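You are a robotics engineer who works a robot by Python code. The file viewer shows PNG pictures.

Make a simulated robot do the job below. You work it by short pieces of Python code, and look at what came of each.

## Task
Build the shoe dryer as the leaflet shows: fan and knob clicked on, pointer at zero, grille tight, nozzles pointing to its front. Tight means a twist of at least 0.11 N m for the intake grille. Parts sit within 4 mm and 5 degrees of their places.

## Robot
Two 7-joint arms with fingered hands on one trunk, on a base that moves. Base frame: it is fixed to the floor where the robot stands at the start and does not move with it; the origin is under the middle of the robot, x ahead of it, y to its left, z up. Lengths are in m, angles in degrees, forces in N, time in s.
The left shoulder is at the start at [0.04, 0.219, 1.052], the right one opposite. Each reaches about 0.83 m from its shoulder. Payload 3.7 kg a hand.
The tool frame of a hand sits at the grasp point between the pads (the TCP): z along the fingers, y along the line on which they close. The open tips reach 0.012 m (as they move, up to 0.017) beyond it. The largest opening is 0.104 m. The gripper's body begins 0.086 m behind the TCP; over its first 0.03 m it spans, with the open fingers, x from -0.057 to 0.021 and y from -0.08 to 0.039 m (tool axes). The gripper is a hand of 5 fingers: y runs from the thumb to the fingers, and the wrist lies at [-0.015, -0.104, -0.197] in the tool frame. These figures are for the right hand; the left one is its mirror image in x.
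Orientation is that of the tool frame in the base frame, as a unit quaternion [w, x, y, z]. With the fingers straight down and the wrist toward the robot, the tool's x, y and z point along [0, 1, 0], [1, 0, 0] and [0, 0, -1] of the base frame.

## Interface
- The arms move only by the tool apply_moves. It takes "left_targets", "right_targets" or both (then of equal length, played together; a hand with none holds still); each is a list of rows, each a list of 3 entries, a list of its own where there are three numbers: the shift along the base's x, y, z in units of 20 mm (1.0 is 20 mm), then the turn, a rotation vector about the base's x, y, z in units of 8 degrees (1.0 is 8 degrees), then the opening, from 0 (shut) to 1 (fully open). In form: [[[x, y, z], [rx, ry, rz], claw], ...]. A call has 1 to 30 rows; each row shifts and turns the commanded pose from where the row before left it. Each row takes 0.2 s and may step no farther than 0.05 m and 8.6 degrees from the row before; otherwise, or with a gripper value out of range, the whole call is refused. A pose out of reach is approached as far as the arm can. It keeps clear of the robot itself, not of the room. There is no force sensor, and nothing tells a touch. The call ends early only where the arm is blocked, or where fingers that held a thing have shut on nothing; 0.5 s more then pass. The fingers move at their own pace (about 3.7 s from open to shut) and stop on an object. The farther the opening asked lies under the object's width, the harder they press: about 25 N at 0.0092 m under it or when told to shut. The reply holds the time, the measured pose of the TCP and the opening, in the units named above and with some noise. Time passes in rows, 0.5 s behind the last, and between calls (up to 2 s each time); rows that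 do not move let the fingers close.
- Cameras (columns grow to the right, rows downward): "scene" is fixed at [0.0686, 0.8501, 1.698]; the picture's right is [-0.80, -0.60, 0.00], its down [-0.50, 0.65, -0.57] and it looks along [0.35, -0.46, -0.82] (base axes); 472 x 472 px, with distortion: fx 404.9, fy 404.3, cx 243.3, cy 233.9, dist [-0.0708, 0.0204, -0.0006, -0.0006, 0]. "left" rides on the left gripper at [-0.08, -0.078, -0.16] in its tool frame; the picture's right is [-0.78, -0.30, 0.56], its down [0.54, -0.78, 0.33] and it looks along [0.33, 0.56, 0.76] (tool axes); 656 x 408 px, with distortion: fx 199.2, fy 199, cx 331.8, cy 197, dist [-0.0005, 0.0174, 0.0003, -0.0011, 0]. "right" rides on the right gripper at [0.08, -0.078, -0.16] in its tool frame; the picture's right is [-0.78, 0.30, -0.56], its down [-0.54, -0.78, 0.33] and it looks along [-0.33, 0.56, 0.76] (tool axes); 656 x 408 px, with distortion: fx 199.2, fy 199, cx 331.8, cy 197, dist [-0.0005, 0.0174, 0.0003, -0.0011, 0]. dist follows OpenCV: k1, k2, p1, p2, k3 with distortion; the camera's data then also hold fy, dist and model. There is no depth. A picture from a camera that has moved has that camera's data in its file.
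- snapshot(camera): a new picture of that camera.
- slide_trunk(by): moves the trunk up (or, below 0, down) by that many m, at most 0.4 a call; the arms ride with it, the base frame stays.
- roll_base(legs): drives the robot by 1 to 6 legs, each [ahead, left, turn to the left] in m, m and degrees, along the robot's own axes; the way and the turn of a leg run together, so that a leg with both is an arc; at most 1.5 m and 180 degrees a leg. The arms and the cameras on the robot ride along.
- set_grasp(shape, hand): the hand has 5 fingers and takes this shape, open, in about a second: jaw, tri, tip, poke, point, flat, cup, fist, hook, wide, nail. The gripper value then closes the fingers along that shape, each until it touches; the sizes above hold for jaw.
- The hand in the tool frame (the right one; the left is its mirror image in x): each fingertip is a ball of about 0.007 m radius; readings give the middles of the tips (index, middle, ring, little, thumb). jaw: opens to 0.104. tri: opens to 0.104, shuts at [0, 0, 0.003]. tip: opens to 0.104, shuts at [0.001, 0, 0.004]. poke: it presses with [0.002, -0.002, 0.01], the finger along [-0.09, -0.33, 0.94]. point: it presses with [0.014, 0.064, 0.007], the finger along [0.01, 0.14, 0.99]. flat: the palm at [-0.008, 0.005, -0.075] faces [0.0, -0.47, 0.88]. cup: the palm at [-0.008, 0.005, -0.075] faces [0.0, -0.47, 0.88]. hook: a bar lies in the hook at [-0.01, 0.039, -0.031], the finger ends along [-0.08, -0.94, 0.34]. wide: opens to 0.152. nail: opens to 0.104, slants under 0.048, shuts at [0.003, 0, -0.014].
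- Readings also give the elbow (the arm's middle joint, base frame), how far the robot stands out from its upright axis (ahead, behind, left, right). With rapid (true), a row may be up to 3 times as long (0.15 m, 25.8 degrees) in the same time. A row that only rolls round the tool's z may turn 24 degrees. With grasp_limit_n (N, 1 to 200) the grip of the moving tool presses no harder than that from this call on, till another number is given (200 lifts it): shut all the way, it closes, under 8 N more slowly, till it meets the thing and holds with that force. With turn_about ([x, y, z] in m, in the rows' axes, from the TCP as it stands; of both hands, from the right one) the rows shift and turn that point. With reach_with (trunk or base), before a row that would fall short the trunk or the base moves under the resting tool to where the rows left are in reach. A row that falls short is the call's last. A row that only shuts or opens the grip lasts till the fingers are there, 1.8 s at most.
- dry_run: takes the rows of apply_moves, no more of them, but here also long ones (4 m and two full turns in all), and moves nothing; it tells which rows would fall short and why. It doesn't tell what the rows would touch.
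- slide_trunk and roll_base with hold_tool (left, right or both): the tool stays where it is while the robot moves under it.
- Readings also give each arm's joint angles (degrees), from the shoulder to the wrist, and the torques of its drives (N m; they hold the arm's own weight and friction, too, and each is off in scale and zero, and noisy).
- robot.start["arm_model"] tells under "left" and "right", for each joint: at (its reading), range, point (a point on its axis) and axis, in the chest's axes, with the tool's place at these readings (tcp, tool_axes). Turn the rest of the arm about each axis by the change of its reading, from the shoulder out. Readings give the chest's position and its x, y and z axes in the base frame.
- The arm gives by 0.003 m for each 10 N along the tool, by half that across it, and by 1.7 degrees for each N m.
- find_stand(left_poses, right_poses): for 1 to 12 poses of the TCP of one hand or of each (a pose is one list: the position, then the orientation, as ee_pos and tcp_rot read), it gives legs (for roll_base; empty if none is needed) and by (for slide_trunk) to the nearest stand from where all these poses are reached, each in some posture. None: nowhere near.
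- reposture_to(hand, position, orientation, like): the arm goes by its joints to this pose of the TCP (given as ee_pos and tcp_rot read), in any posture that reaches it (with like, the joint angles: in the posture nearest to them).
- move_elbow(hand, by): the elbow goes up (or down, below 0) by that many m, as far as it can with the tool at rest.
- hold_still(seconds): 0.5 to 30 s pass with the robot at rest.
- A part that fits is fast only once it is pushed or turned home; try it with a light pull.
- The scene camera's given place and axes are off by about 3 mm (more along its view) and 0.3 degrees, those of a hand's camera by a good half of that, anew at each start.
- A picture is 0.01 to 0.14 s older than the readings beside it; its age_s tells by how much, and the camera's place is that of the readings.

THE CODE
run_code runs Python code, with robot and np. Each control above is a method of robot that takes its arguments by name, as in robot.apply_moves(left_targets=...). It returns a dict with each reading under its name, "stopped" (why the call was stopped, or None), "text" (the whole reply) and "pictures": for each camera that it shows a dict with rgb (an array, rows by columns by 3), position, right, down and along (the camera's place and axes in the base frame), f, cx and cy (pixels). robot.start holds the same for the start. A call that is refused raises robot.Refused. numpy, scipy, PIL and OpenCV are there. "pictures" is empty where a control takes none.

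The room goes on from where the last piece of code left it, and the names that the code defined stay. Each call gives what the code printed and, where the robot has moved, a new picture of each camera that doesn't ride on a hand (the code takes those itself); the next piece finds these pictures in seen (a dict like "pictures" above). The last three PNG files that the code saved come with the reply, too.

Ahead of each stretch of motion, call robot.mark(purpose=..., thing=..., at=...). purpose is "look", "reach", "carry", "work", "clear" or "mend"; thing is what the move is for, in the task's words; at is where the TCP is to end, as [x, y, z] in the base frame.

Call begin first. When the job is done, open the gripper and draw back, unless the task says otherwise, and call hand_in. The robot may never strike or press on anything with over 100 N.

Request:
begin()

```text
The code runs in /workdir/runs/start0.
time_s: 0.0
left_ee_pos: [0.3845, 0.4119, 1.0543]
left_tcp_rot: [0.001, 0.707, 0.707, -0.001]
left_gripper_width: 0.1037
left_shape: jaw
left_fingertips: [[-0.006, 0.0577, 0.0025], [0.0107, 0.0593, 0.0044], [0.0281, 0.0599, 0.0], [0.0426, 0.0571, -0.019], [-0.0006, -0.0588, 0.002]]
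left_joint angles: [16.1, 100.8, 16.9, 112.1, 97.8, -82.2, 25.0]
left_joint torques: [5.56, 11.82, 5.05, -2.01, -0.33, 0.74, 0.12]
left_elbow: [0.04, 0.5301, 1.1212]
right_ee_pos: [0.3582, 0.0392, 1.1569]
right_tcp_rot: [0.0, 0.707, 0.707, -0.001]
right_gripper_width: 0.1036
right_shape: jaw
right_fingertips: [[0.0065, 0.0582, 0.0038], [-0.0112, 0.059, 0.0041], [-0.0282, 0.0587, 0.0], [-0.0433, 0.0568, -0.0188], [-0.0001, -0.0593, 0.0021]]
right_joint angles: [123.5, 7.3, -64.5, 95.0, 88.5, -115.2, 86.6]
right_joint torques: [11.73, 1.97, 4.51, -2.42, -0.68, 0.08, 0.05]
right_elbow: [0.3007, -0.2412, 1.2342]
trunk travel left (down, up): [-0.289, 0.183]
robot x, y, heading: [-0.0021, 0.0019, 0.0]
stands out: [0.46, 0.404, 0.601, 0.302]
chest position: [0.0007, 0.0022, 1.0518]
chest axes: [[1.0, 0.0, -0.0005], [0.0, 1.0, -0.0021], [0.0005, 0.0021, 1.0]]
at 0 s; pictures: scene
```

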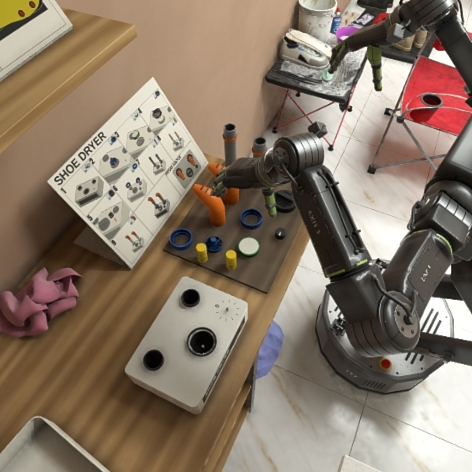

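```python
from PIL import Image
import cv2, json
print(robot.start.keys())
print(robot.start['arm_model'])
P={}
for c in ['scene','left','right']:
    r=robot.snapshot(camera=c)
    p=r['pictures'][c]; P[c]=p
    print(c,{k:v for k,v in p.items() if k!='rgb'})
    im=Image.fromarray(p['rgb']); im=im.resize((im.width*2,im.height*2),Image.LANCZOS); im.save(c+'.png')
```

```text
dict_keys(['stopped', 'text', 'time_s', 'left_ee_pos', 'left_tcp_rot', 'left_gripper_width', 'left_shape', 'left_fingertips', 'left_joint angles', 'left_joint torques', 'left_elbow', 'right_ee_pos', 'right_tcp_rot', 'right_gripper_width', 'right_shape', 'right_fingertips', 'right_joint angles', 'right_joint torques', 'right_elbow', 'trunk travel left (down, up)', 'robot x, y, heading', 'stands out', 'chest position', 'chest axes', 'pictures', 'arm_model'])
{'left': {'at': [16.08, 100.83, 16.92, 112.09, 97.77, -82.25, 25.02], 'range': [[-66.0, 170.0], [-23.0, 147.0], [-147.0, 147.0], [2.0, 144.0], [-164.0, 164.0], [-115.0, 115.0], [-172.0, 172.0]], 'point': [[0.0395, 0.1484, 0.0009], [0.0395, 0.2169, 0.0011], [0.0345, 0.3103, 0.0184], [0.0397, 0.5272, 0.0698], [0.1198, 0.5055, 0.1177], [0.2787, 0.4217, 0.2036], [0.3118, 0.4219, 0.1597]], 'axis': [[0.0, -1.0, -0.0021], [0.9607, -0.0006, 0.2775], [0.0521, -0.9818, -0.1825], [0.5403, 0.1814, -0.8217], [-0.7978, 0.4209, -0.4317], [-0.3381, -0.9051, -0.2577], [-0.6022, -0.0023, 0.7983]], 'slides': [False, False, False, False, False, False, False], 'tcp': [0.3832, 0.4073, 0.0064], 'tool_axes': [[0.0006, 1.0, 0.0033], [1.0, -0.0006, 0.0005], [0.0005, 0.0033, -1.0]]}, 'right': {'at': [123.45, 7.29, -64.48, 94.97, 88.51, -115.18, 86.57], 'range': [[-66.0, 170.0], [-23.0, 147.0], [-147.0, 147.0], [2.0, 144.0], [-164.0, 164.0], [-115.0, 115.0], [-172.0, 172.0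]], 'point': [[0.0395, -0.1529, 0.0003], [0.0395, -0.2214, 0.0001], [0.1182, -0.2336, 0.0522], [0.299, -0.2441, 0.1821], [0.2953, -0.1606, 0.2289], [0.2528, 0.019, 0.3037], [0.2859, 0.0191, 0.2597]], 'axis': [[0.0, -1.0, -0.0021], [0.5517, 0.0018, -0.8341], [0.8273, -0.1281, 0.547], [-0.5435, -0.4289, 0.7216], [-0.2133, 0.902, 0.3754], [0.7975, -0.0612, 0.6002], [0.6015, 0.003, -0.7989]], 'slides': [False, False, False, False, False, False, False], 'tcp': [0.3572, 0.0347, 0.1064], 'tool_axes': [[-0.0007, 1.0, 0.0033], [1.0, 0.0007, -0.0004], [-0.0004, 0.0033, -1.0]]}}
scene {'position': array([0.0686, 0.8501, 1.698 ]), 'right': array([-0.7962, -0.605 ,  0.    ]), 'down': array([-0.4953,  0.6518, -0.5743]), 'along': array([ 0.3475, -0.4573, -0.8186]), 'f': 404.9, 'cx': 243.3, 'cy': 233.9, 'fy': 404.3, 'dist': array([-0.0708,  0.0204, -0.0006, -0.0006,  0.    ]), 'model': 'radial', 'age_s': 0.035}
left {'position': array([0.3079, 0.3329, 1.2156]), 'right': array([-0.2976, -0.7764, -0.5556]), 'down': array([-0.7753,  0.5362, -0.3339]), 'along': array([ 0.5571,  0.3314, -0.7615]), 'f': 199.2, 'cx': 331.8, 'cy': 197.0, 'fy': 199.0, 'dist': array([-0.0005,  0.0174,  0.0003, -0.0011,  0.    ]), 'model': 'radial', 'age_s': 0.03}
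right {'position': array([0.2802, 0.1199, 1.3181]), 'right': array([ 0.2959, -0.7763,  0.5567]), 'down': array([-0.7772, -0.5345, -0.3322]), 'along': array([ 0.5553, -0.3344, -0.7614]), 'f': 199.2, 'cx': 331.8, 'cy': 197.0, 'fy': 199.0, 'dist': array([-0.0005,  0.0174,  0.0003, -0.0011,  0.    ]), 'model': 'radial', 'age_s': 0.027}
at 0 s; pictures: scene.png, left.png, right.png
```

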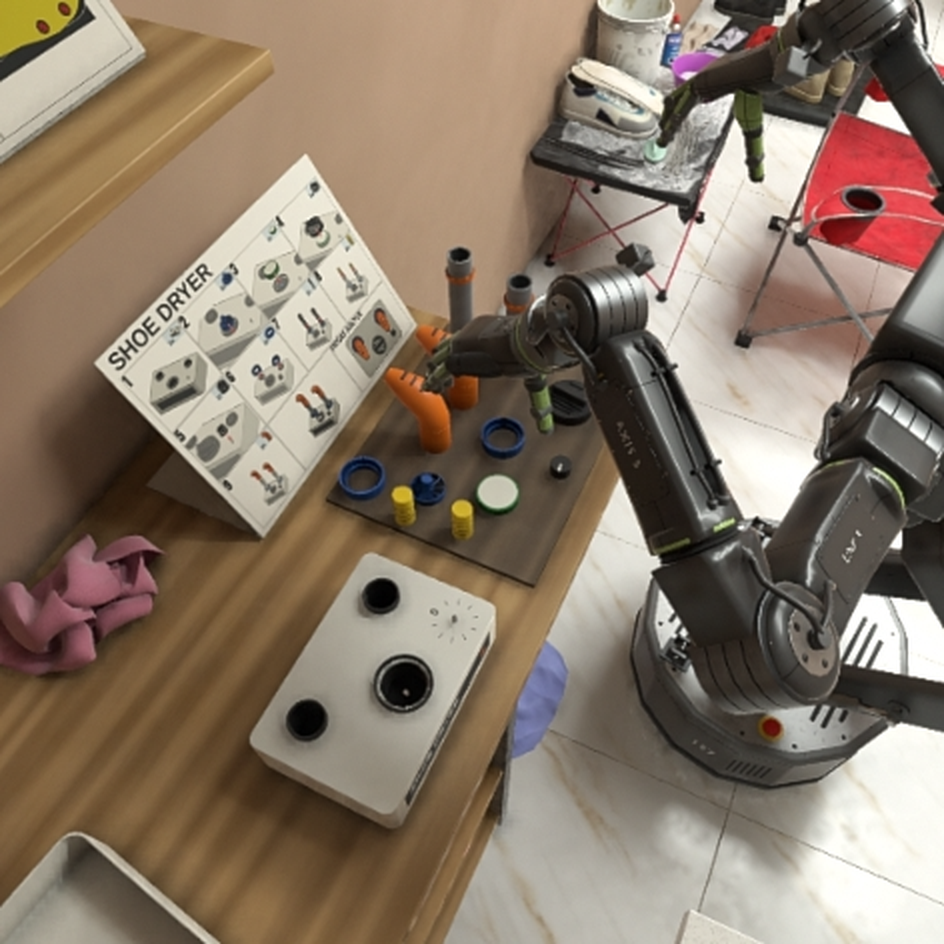

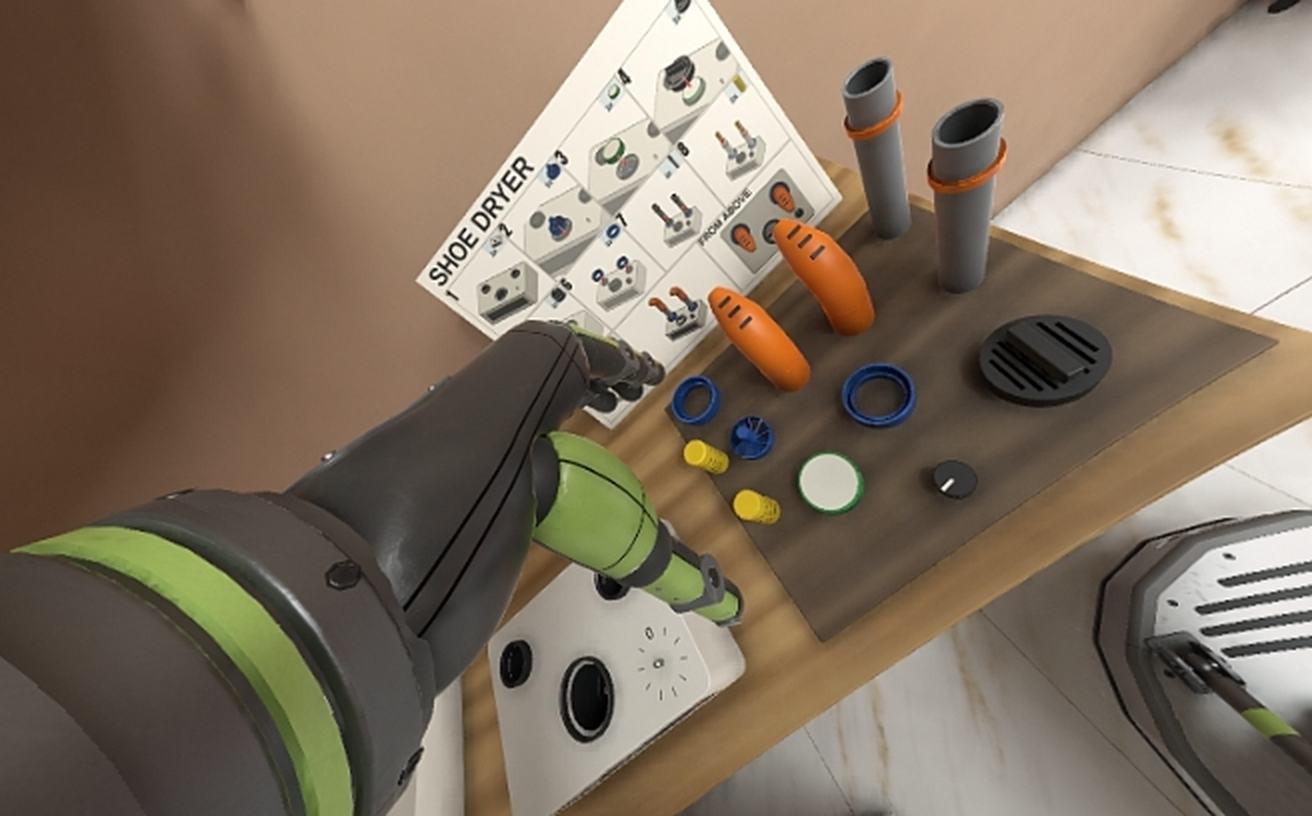

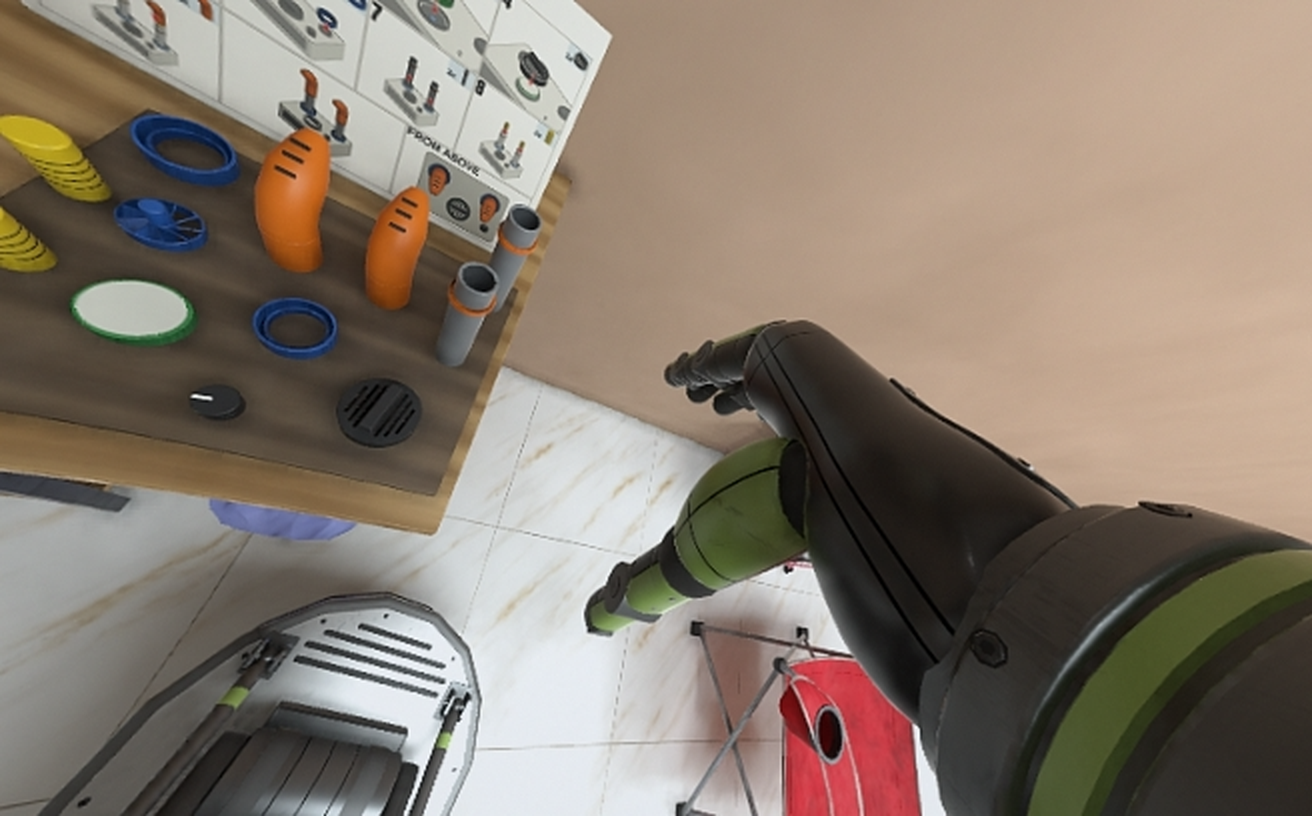

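```python
from scipy.spatial.transform import Rotation as Rot
def snap(c,n=8):
    ps=[robot.snapshot(camera=c)['pictures'][c] for i in range(n)]
    p=dict(ps[-1]); p['rgb']=np.mean([q['rgb'].astype(float) for q in ps],0)
    for k in ['position','right','down','along']:
        p[k]=np.mean([q[k] for q in ps],0)
    return p
def KM(p): return np.array([[p['f'],0,p['cx']],[0,p['fy'],p['cy']],[0,0,1.]])
def RM(p): return np.array([p['right'],p['down'],p['along']])
def proj(p,X):
    X=np.atleast_2d(np.array(X,float)); Xc=(X-p['position'])@RM(p).T
    x=Xc[:,0]/Xc[:,2]; y=Xc[:,1]/Xc[:,2]; k1,k2,p1,p2,k3=p['dist']; r2=x*x+y*y
    d=1+k1*r2+k2*r2**2+k3*r2**3
    xd=x*d+2*p1*x*y+p2*(r2+2*x*x); yd=y*d+p1*(r2+2*y*y)+2*p2*x*y
    return np.c_[p['f']*xd+p['cx'],p['fy']*yd+p['cy']]
def ray(p,uv):
    u=cv2.undistortPointsIter(np.array([[uv]],float),KM(p),np.array(p['dist']),None,None,(3,100,1e-9))[0,0]
    d=np.array([u[0],u[1],1])@RM(p); return d/np.linalg.norm(d)
def onz(p,uv,z):
    d=ray(p,uv); return p['position']+d*(z-p['position'][2])/d[2]
def tri(obs):
    A=np.zeros((3,3));b=np.zeros(3)
    for p,uv in obs:
        d=ray(p,uv);M=np.eye(3)-np.outer(d,d);A+=M;b+=M@p['position']
    X=np.linalg.solve(A,b)
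    return X,[np.round(proj(p,X)[0]-uv,1) for p,uv in obs]
def crop(p,box,s,name,pts=None,gamma=1,grid=True):
    x0,y0,x1,y1=box
    a=np.clip(p['rgb'][y0:y1,x0:x1]/255.,0,1)**gamma*255
    a=cv2.resize(a.astype(np.float32),None,fx=s,fy=s,interpolation=cv2.INTER_CUBIC).clip(0,255).astype(np.uint8).copy()
    if grid:
        st=10 if s>=6 else 20
        for x in range((x0+st-1)//st*st,x1,st):
            X=int((x-x0+.5)*s); cv2.line(a,(X,0),(X,8),(255,0,0),1); cv2.putText(a,str(x),(X-12,20),0,0.38,(255,0,0),1)
        for y in range((y0+st-1)//st*st,y1,st):
            Y=int((y-y0+.5)*s); cv2.line(a,(0,Y),(8,Y),(255,0,0),1); cv2.putText(a,str(y),(10,Y+4),0,0.38,(255,0,0),1)
    if pts is not None:
        for u,v in pts:
            if abs(u)<5000 and abs(v)<5000: cv2.circle(a,(int((u-x0+.5)*s),int((v-y0+.5)*s)),1,(255,0,255),-1)
    if name: Image.fromarray(a).save(name)
    return a
S0=snap('scene',16);L0=snap('left',16);R0=snap('right',16)
crop(S0,(40,70,220,275),6,'a.png');crop(L0,(200,0,430,220),5,'b.png');crop(R0,(0,0,310,190),4,'c.png')
```

```text
at 0 s; pictures: a.png, b.png, c.png
```

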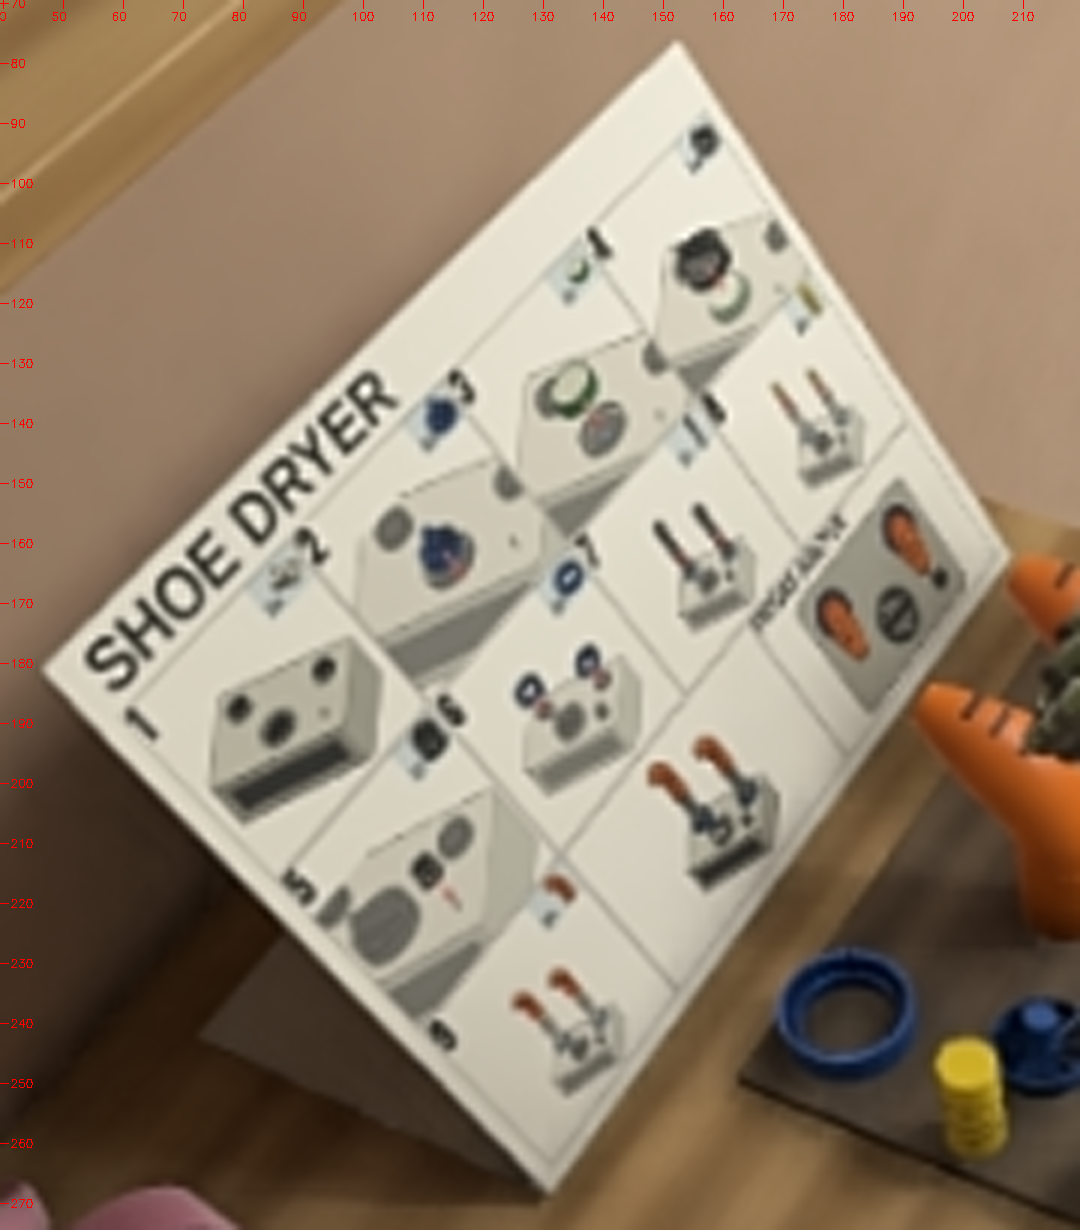

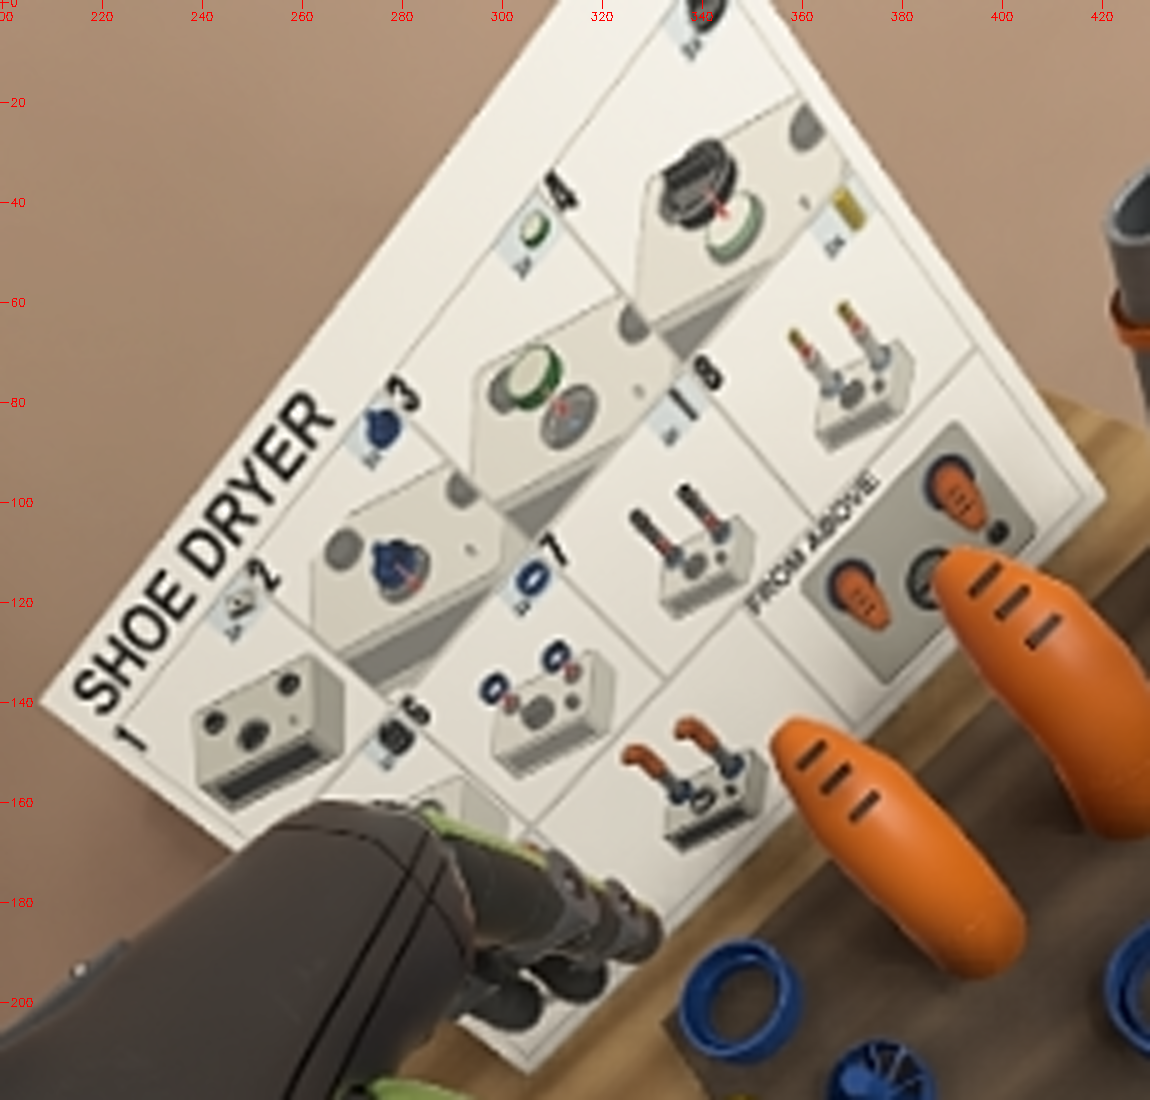

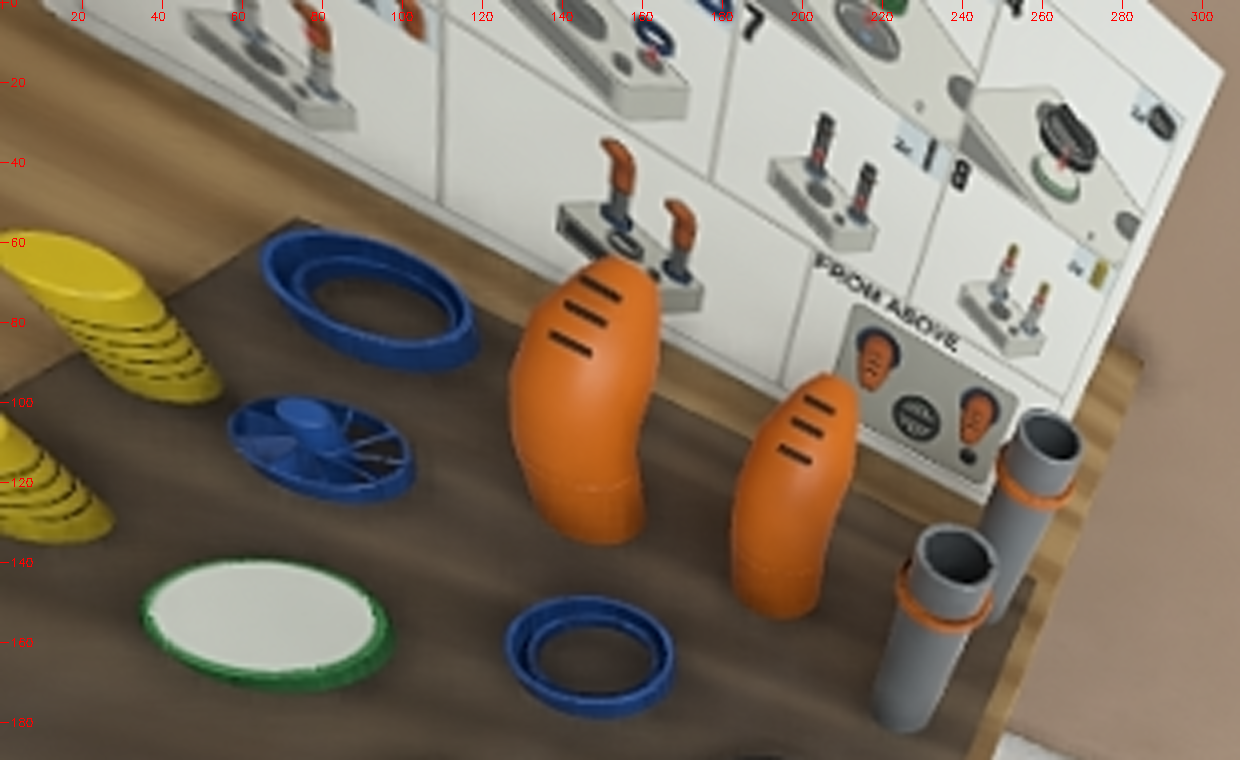

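```python
TL,e=tri([(S0,(46.3,180.5)),(L0,(207,140))]);print(TL,e)
BL,e=tri([(S0,(130.7,268.2)),(L0,(305,214))]);print(BL,e)
BR,e=tri([(S0,(208,161.5)),(L0,(420.7,98.5)),(R0,(246,125.5))]);print(BR,e)
TR,e=tri([(S0,(152.3,76)),(R0,(305.5,17.5))]);print(TR,e)
def rect(p,O,U,V,W,H):
    u,v=np.meshgrid((np.arange(W)+.5)/W,(np.arange(H)+.5)/H)
    X=O+u.reshape(-1,1)*U+v.reshape(-1,1)*V
    q=proj(p,X).reshape(H,W,2).astype(np.float32)
    return cv2.remap(p['rgb'].astype(np.float32),q[...,0],q[...,1],cv2.INTER_CUBIC).clip(0,255).astype(np.uint8)
for p,n in [(S0,'a'),(L0,'b'),(R0,'c')]:
    Image.fromarray(rect(p,TL,TR-TL,BL-TL,1400,1000)).save(n+'.png')
```

```text
[0.75627284 0.64102487 1.06662282] [array([-0., -0.]), array([0., 0.])]
[0.61331662 0.61029572 0.80343195] [array([-0.1, -0.2]), array([0.1, 0.1])]
[0.67031552 0.21868339 0.83801045] [array([2.7, 0. ]), array([-4.8,  3.1]), array([2.7, 0.2])]
[0.84259738 0.23336625 1.0675458 ] [array([-0.1, -0.4]), array([-0.4,  0.3])]
at 0 s; pictures: a.png, b.png, c.png
```

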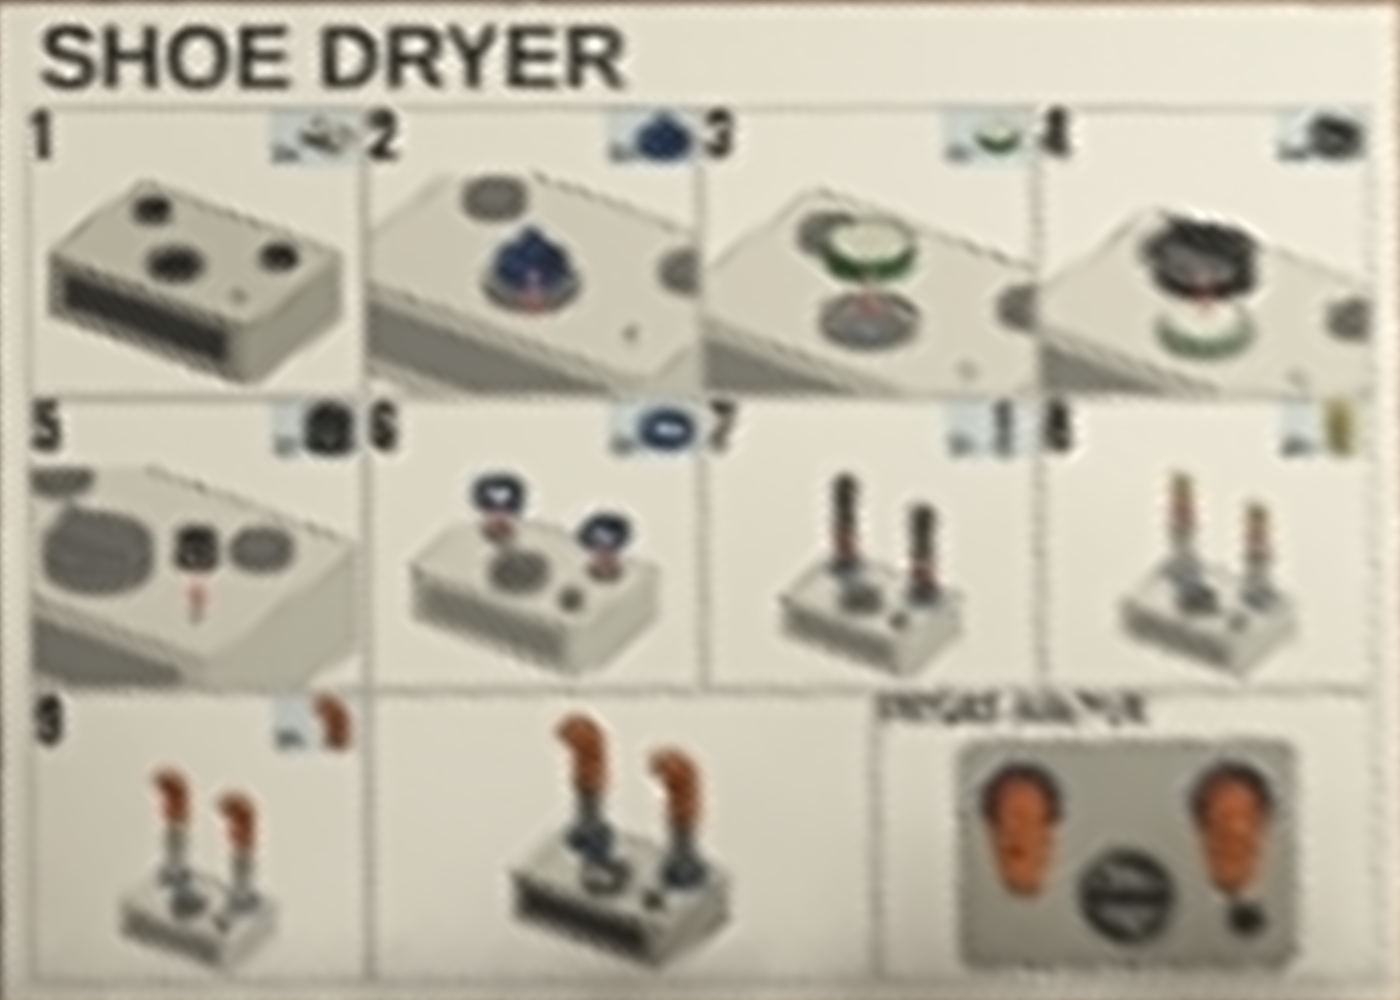

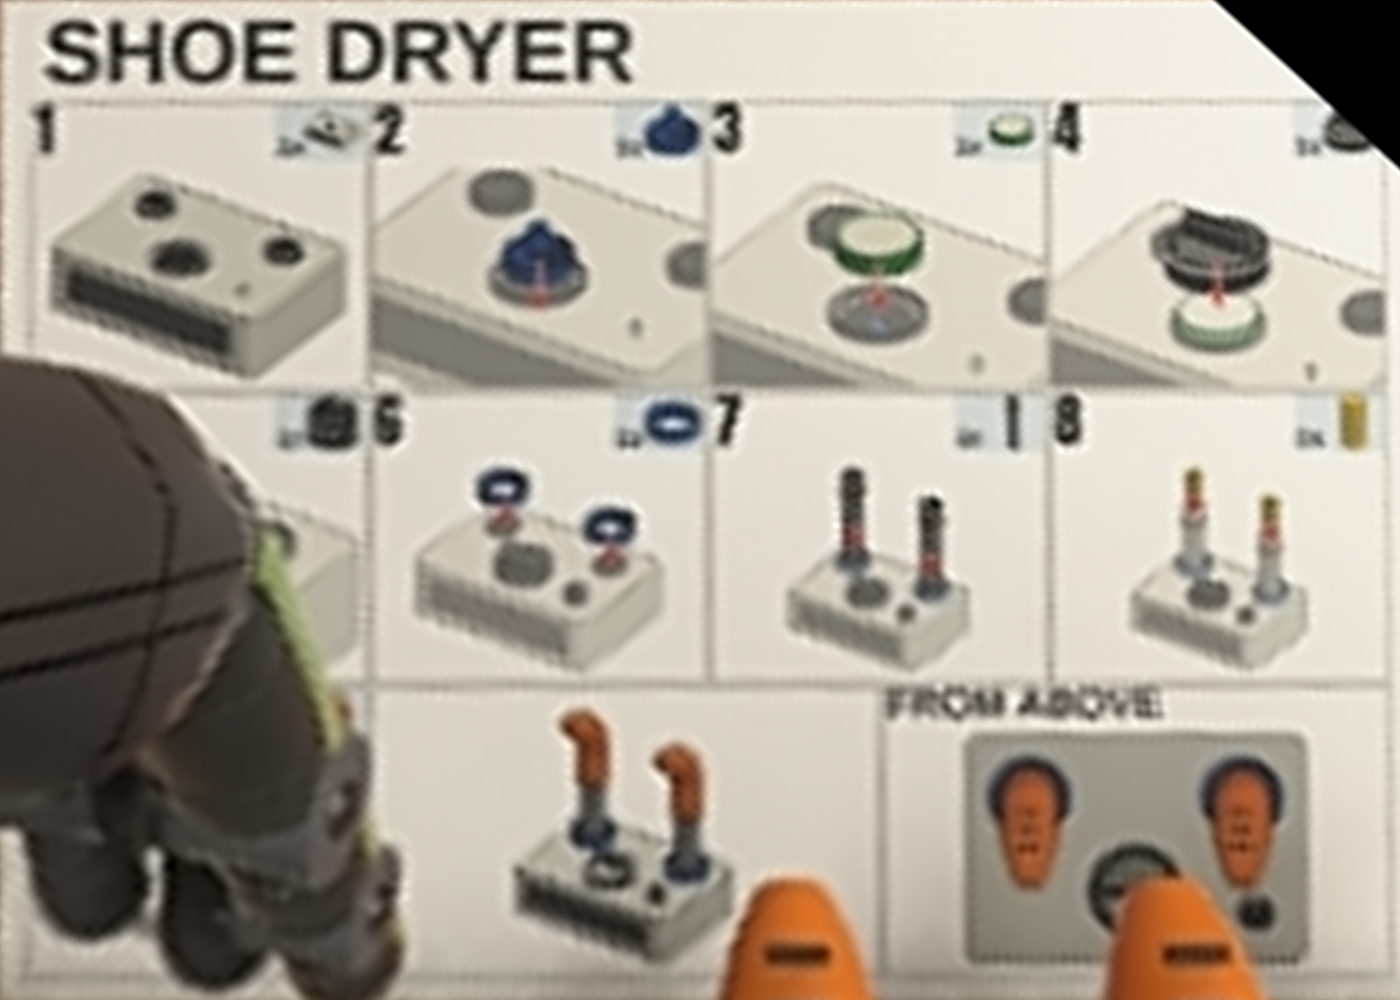

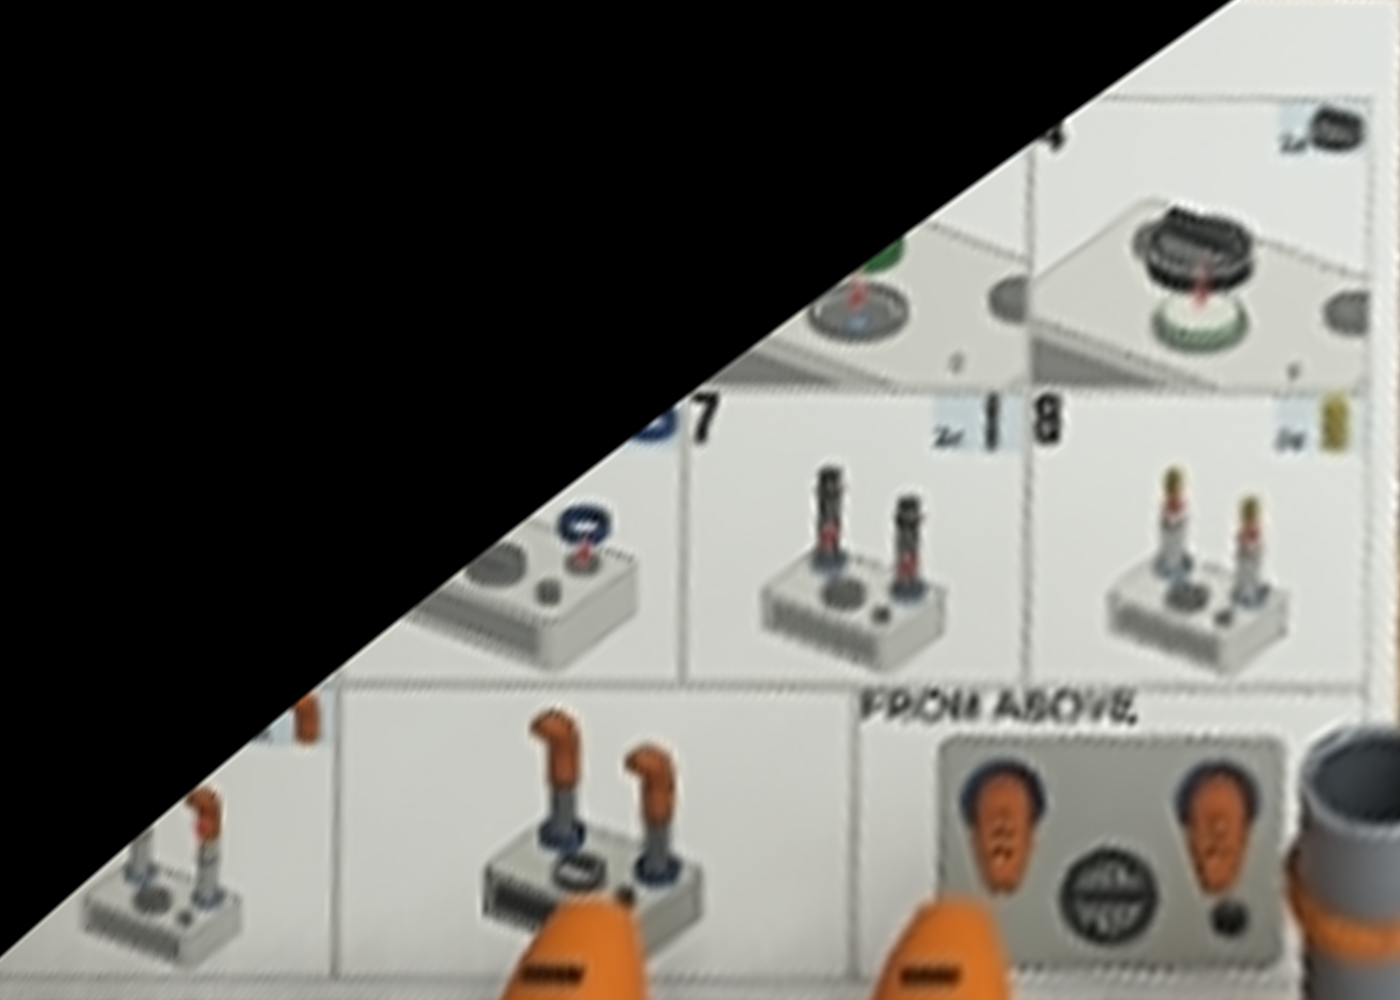

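```python
crop(S0,(155,115,315,300),6,'a.png',gamma=.7);crop(L0,(325,130,565,275),6,'b.png',gamma=.7);crop(S0,(118,268,258,420),7,'c.png',gamma=.7)
```

```text
at 0 s; pictures: a.png, b.png, c.png
```

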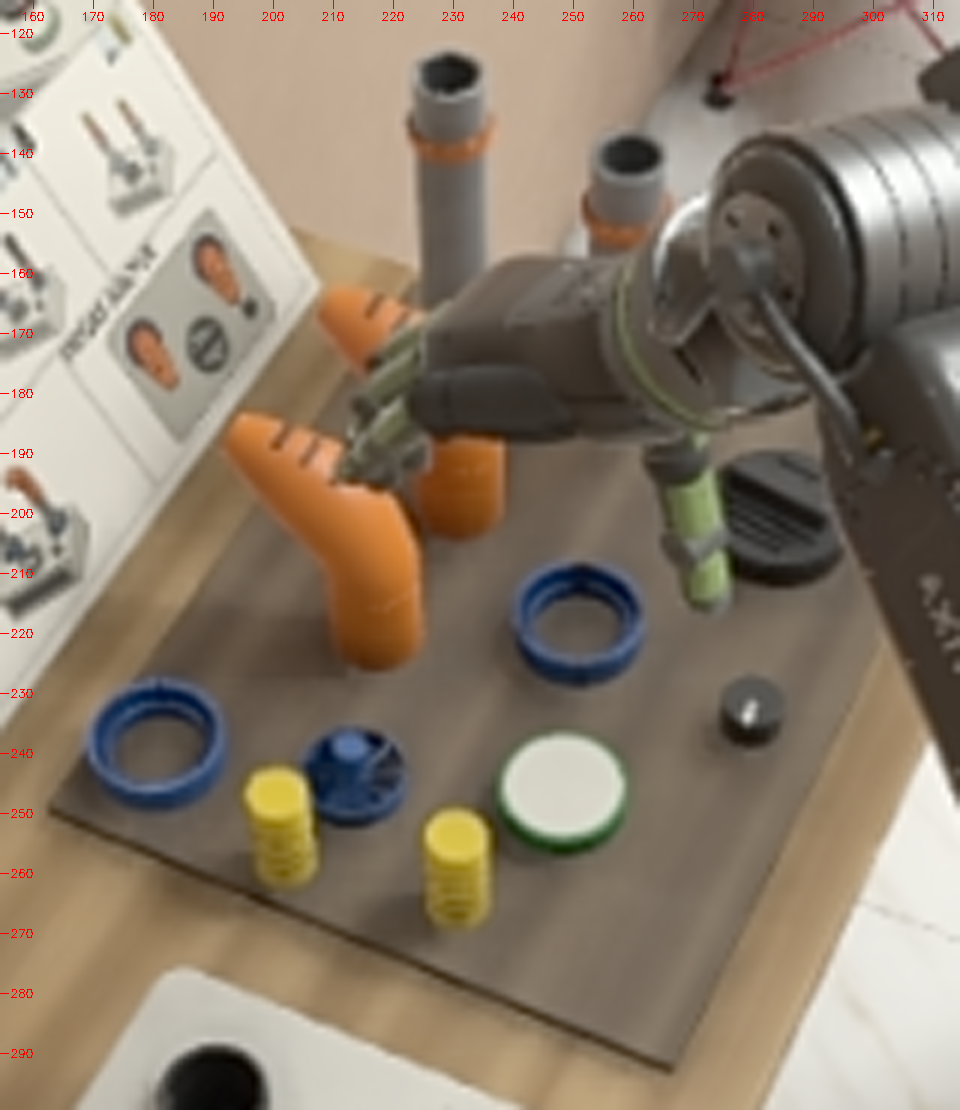

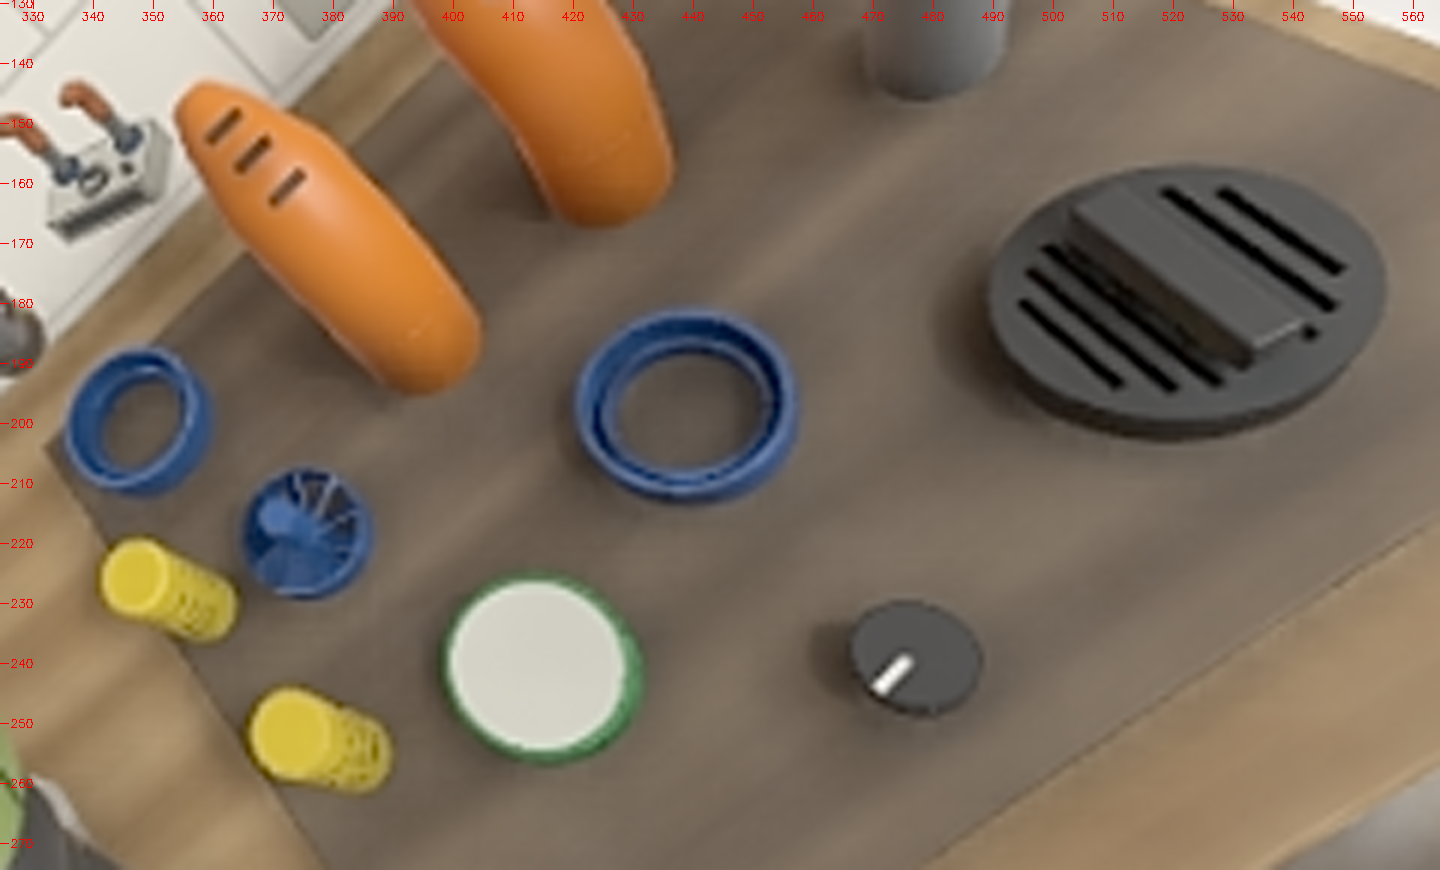

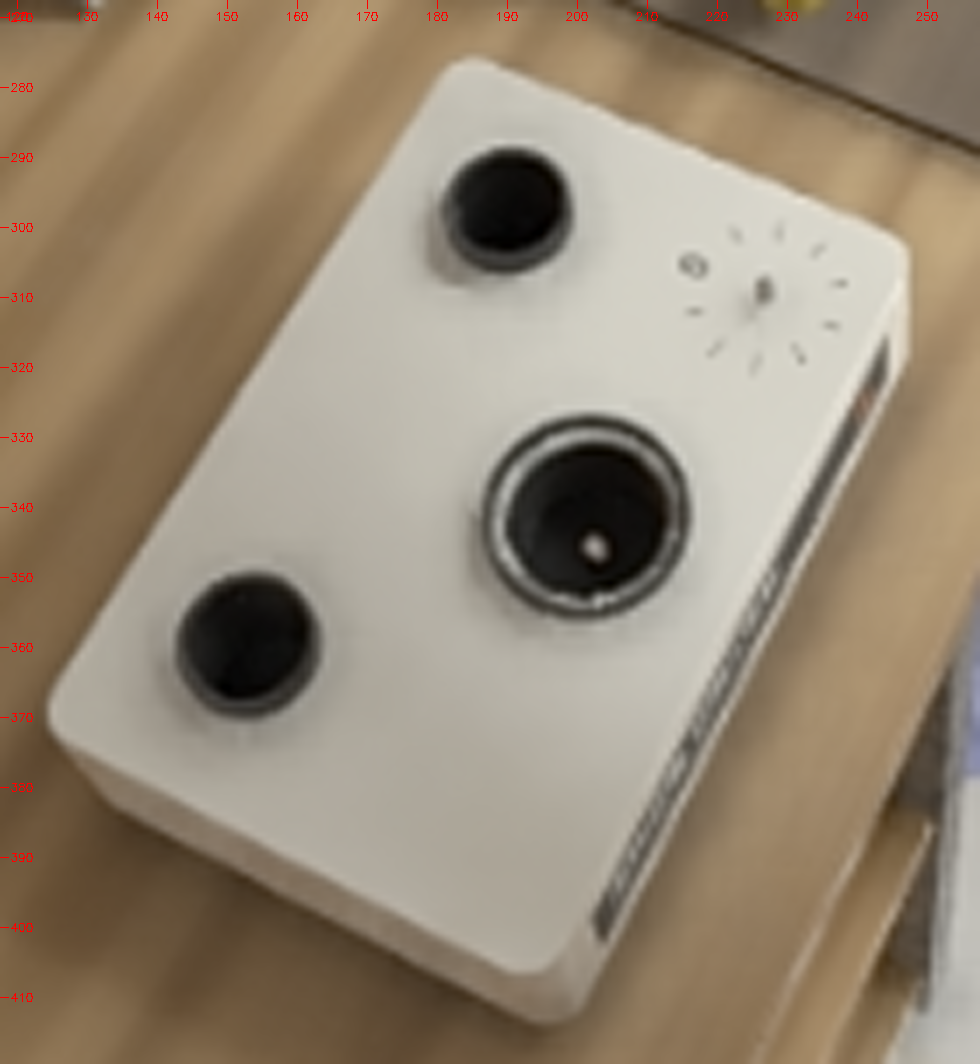

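```python
crop(L0,(235,255,385,408),7,'a.png',gamma=.7);crop(R0,(0,50,280,235),5,'b.png',gamma=.7);crop(L0,(345,20,525,205),6,'c.png',gamma=.7)
```

```text
at 0 s; pictures: a.png, b.png, c.png
```

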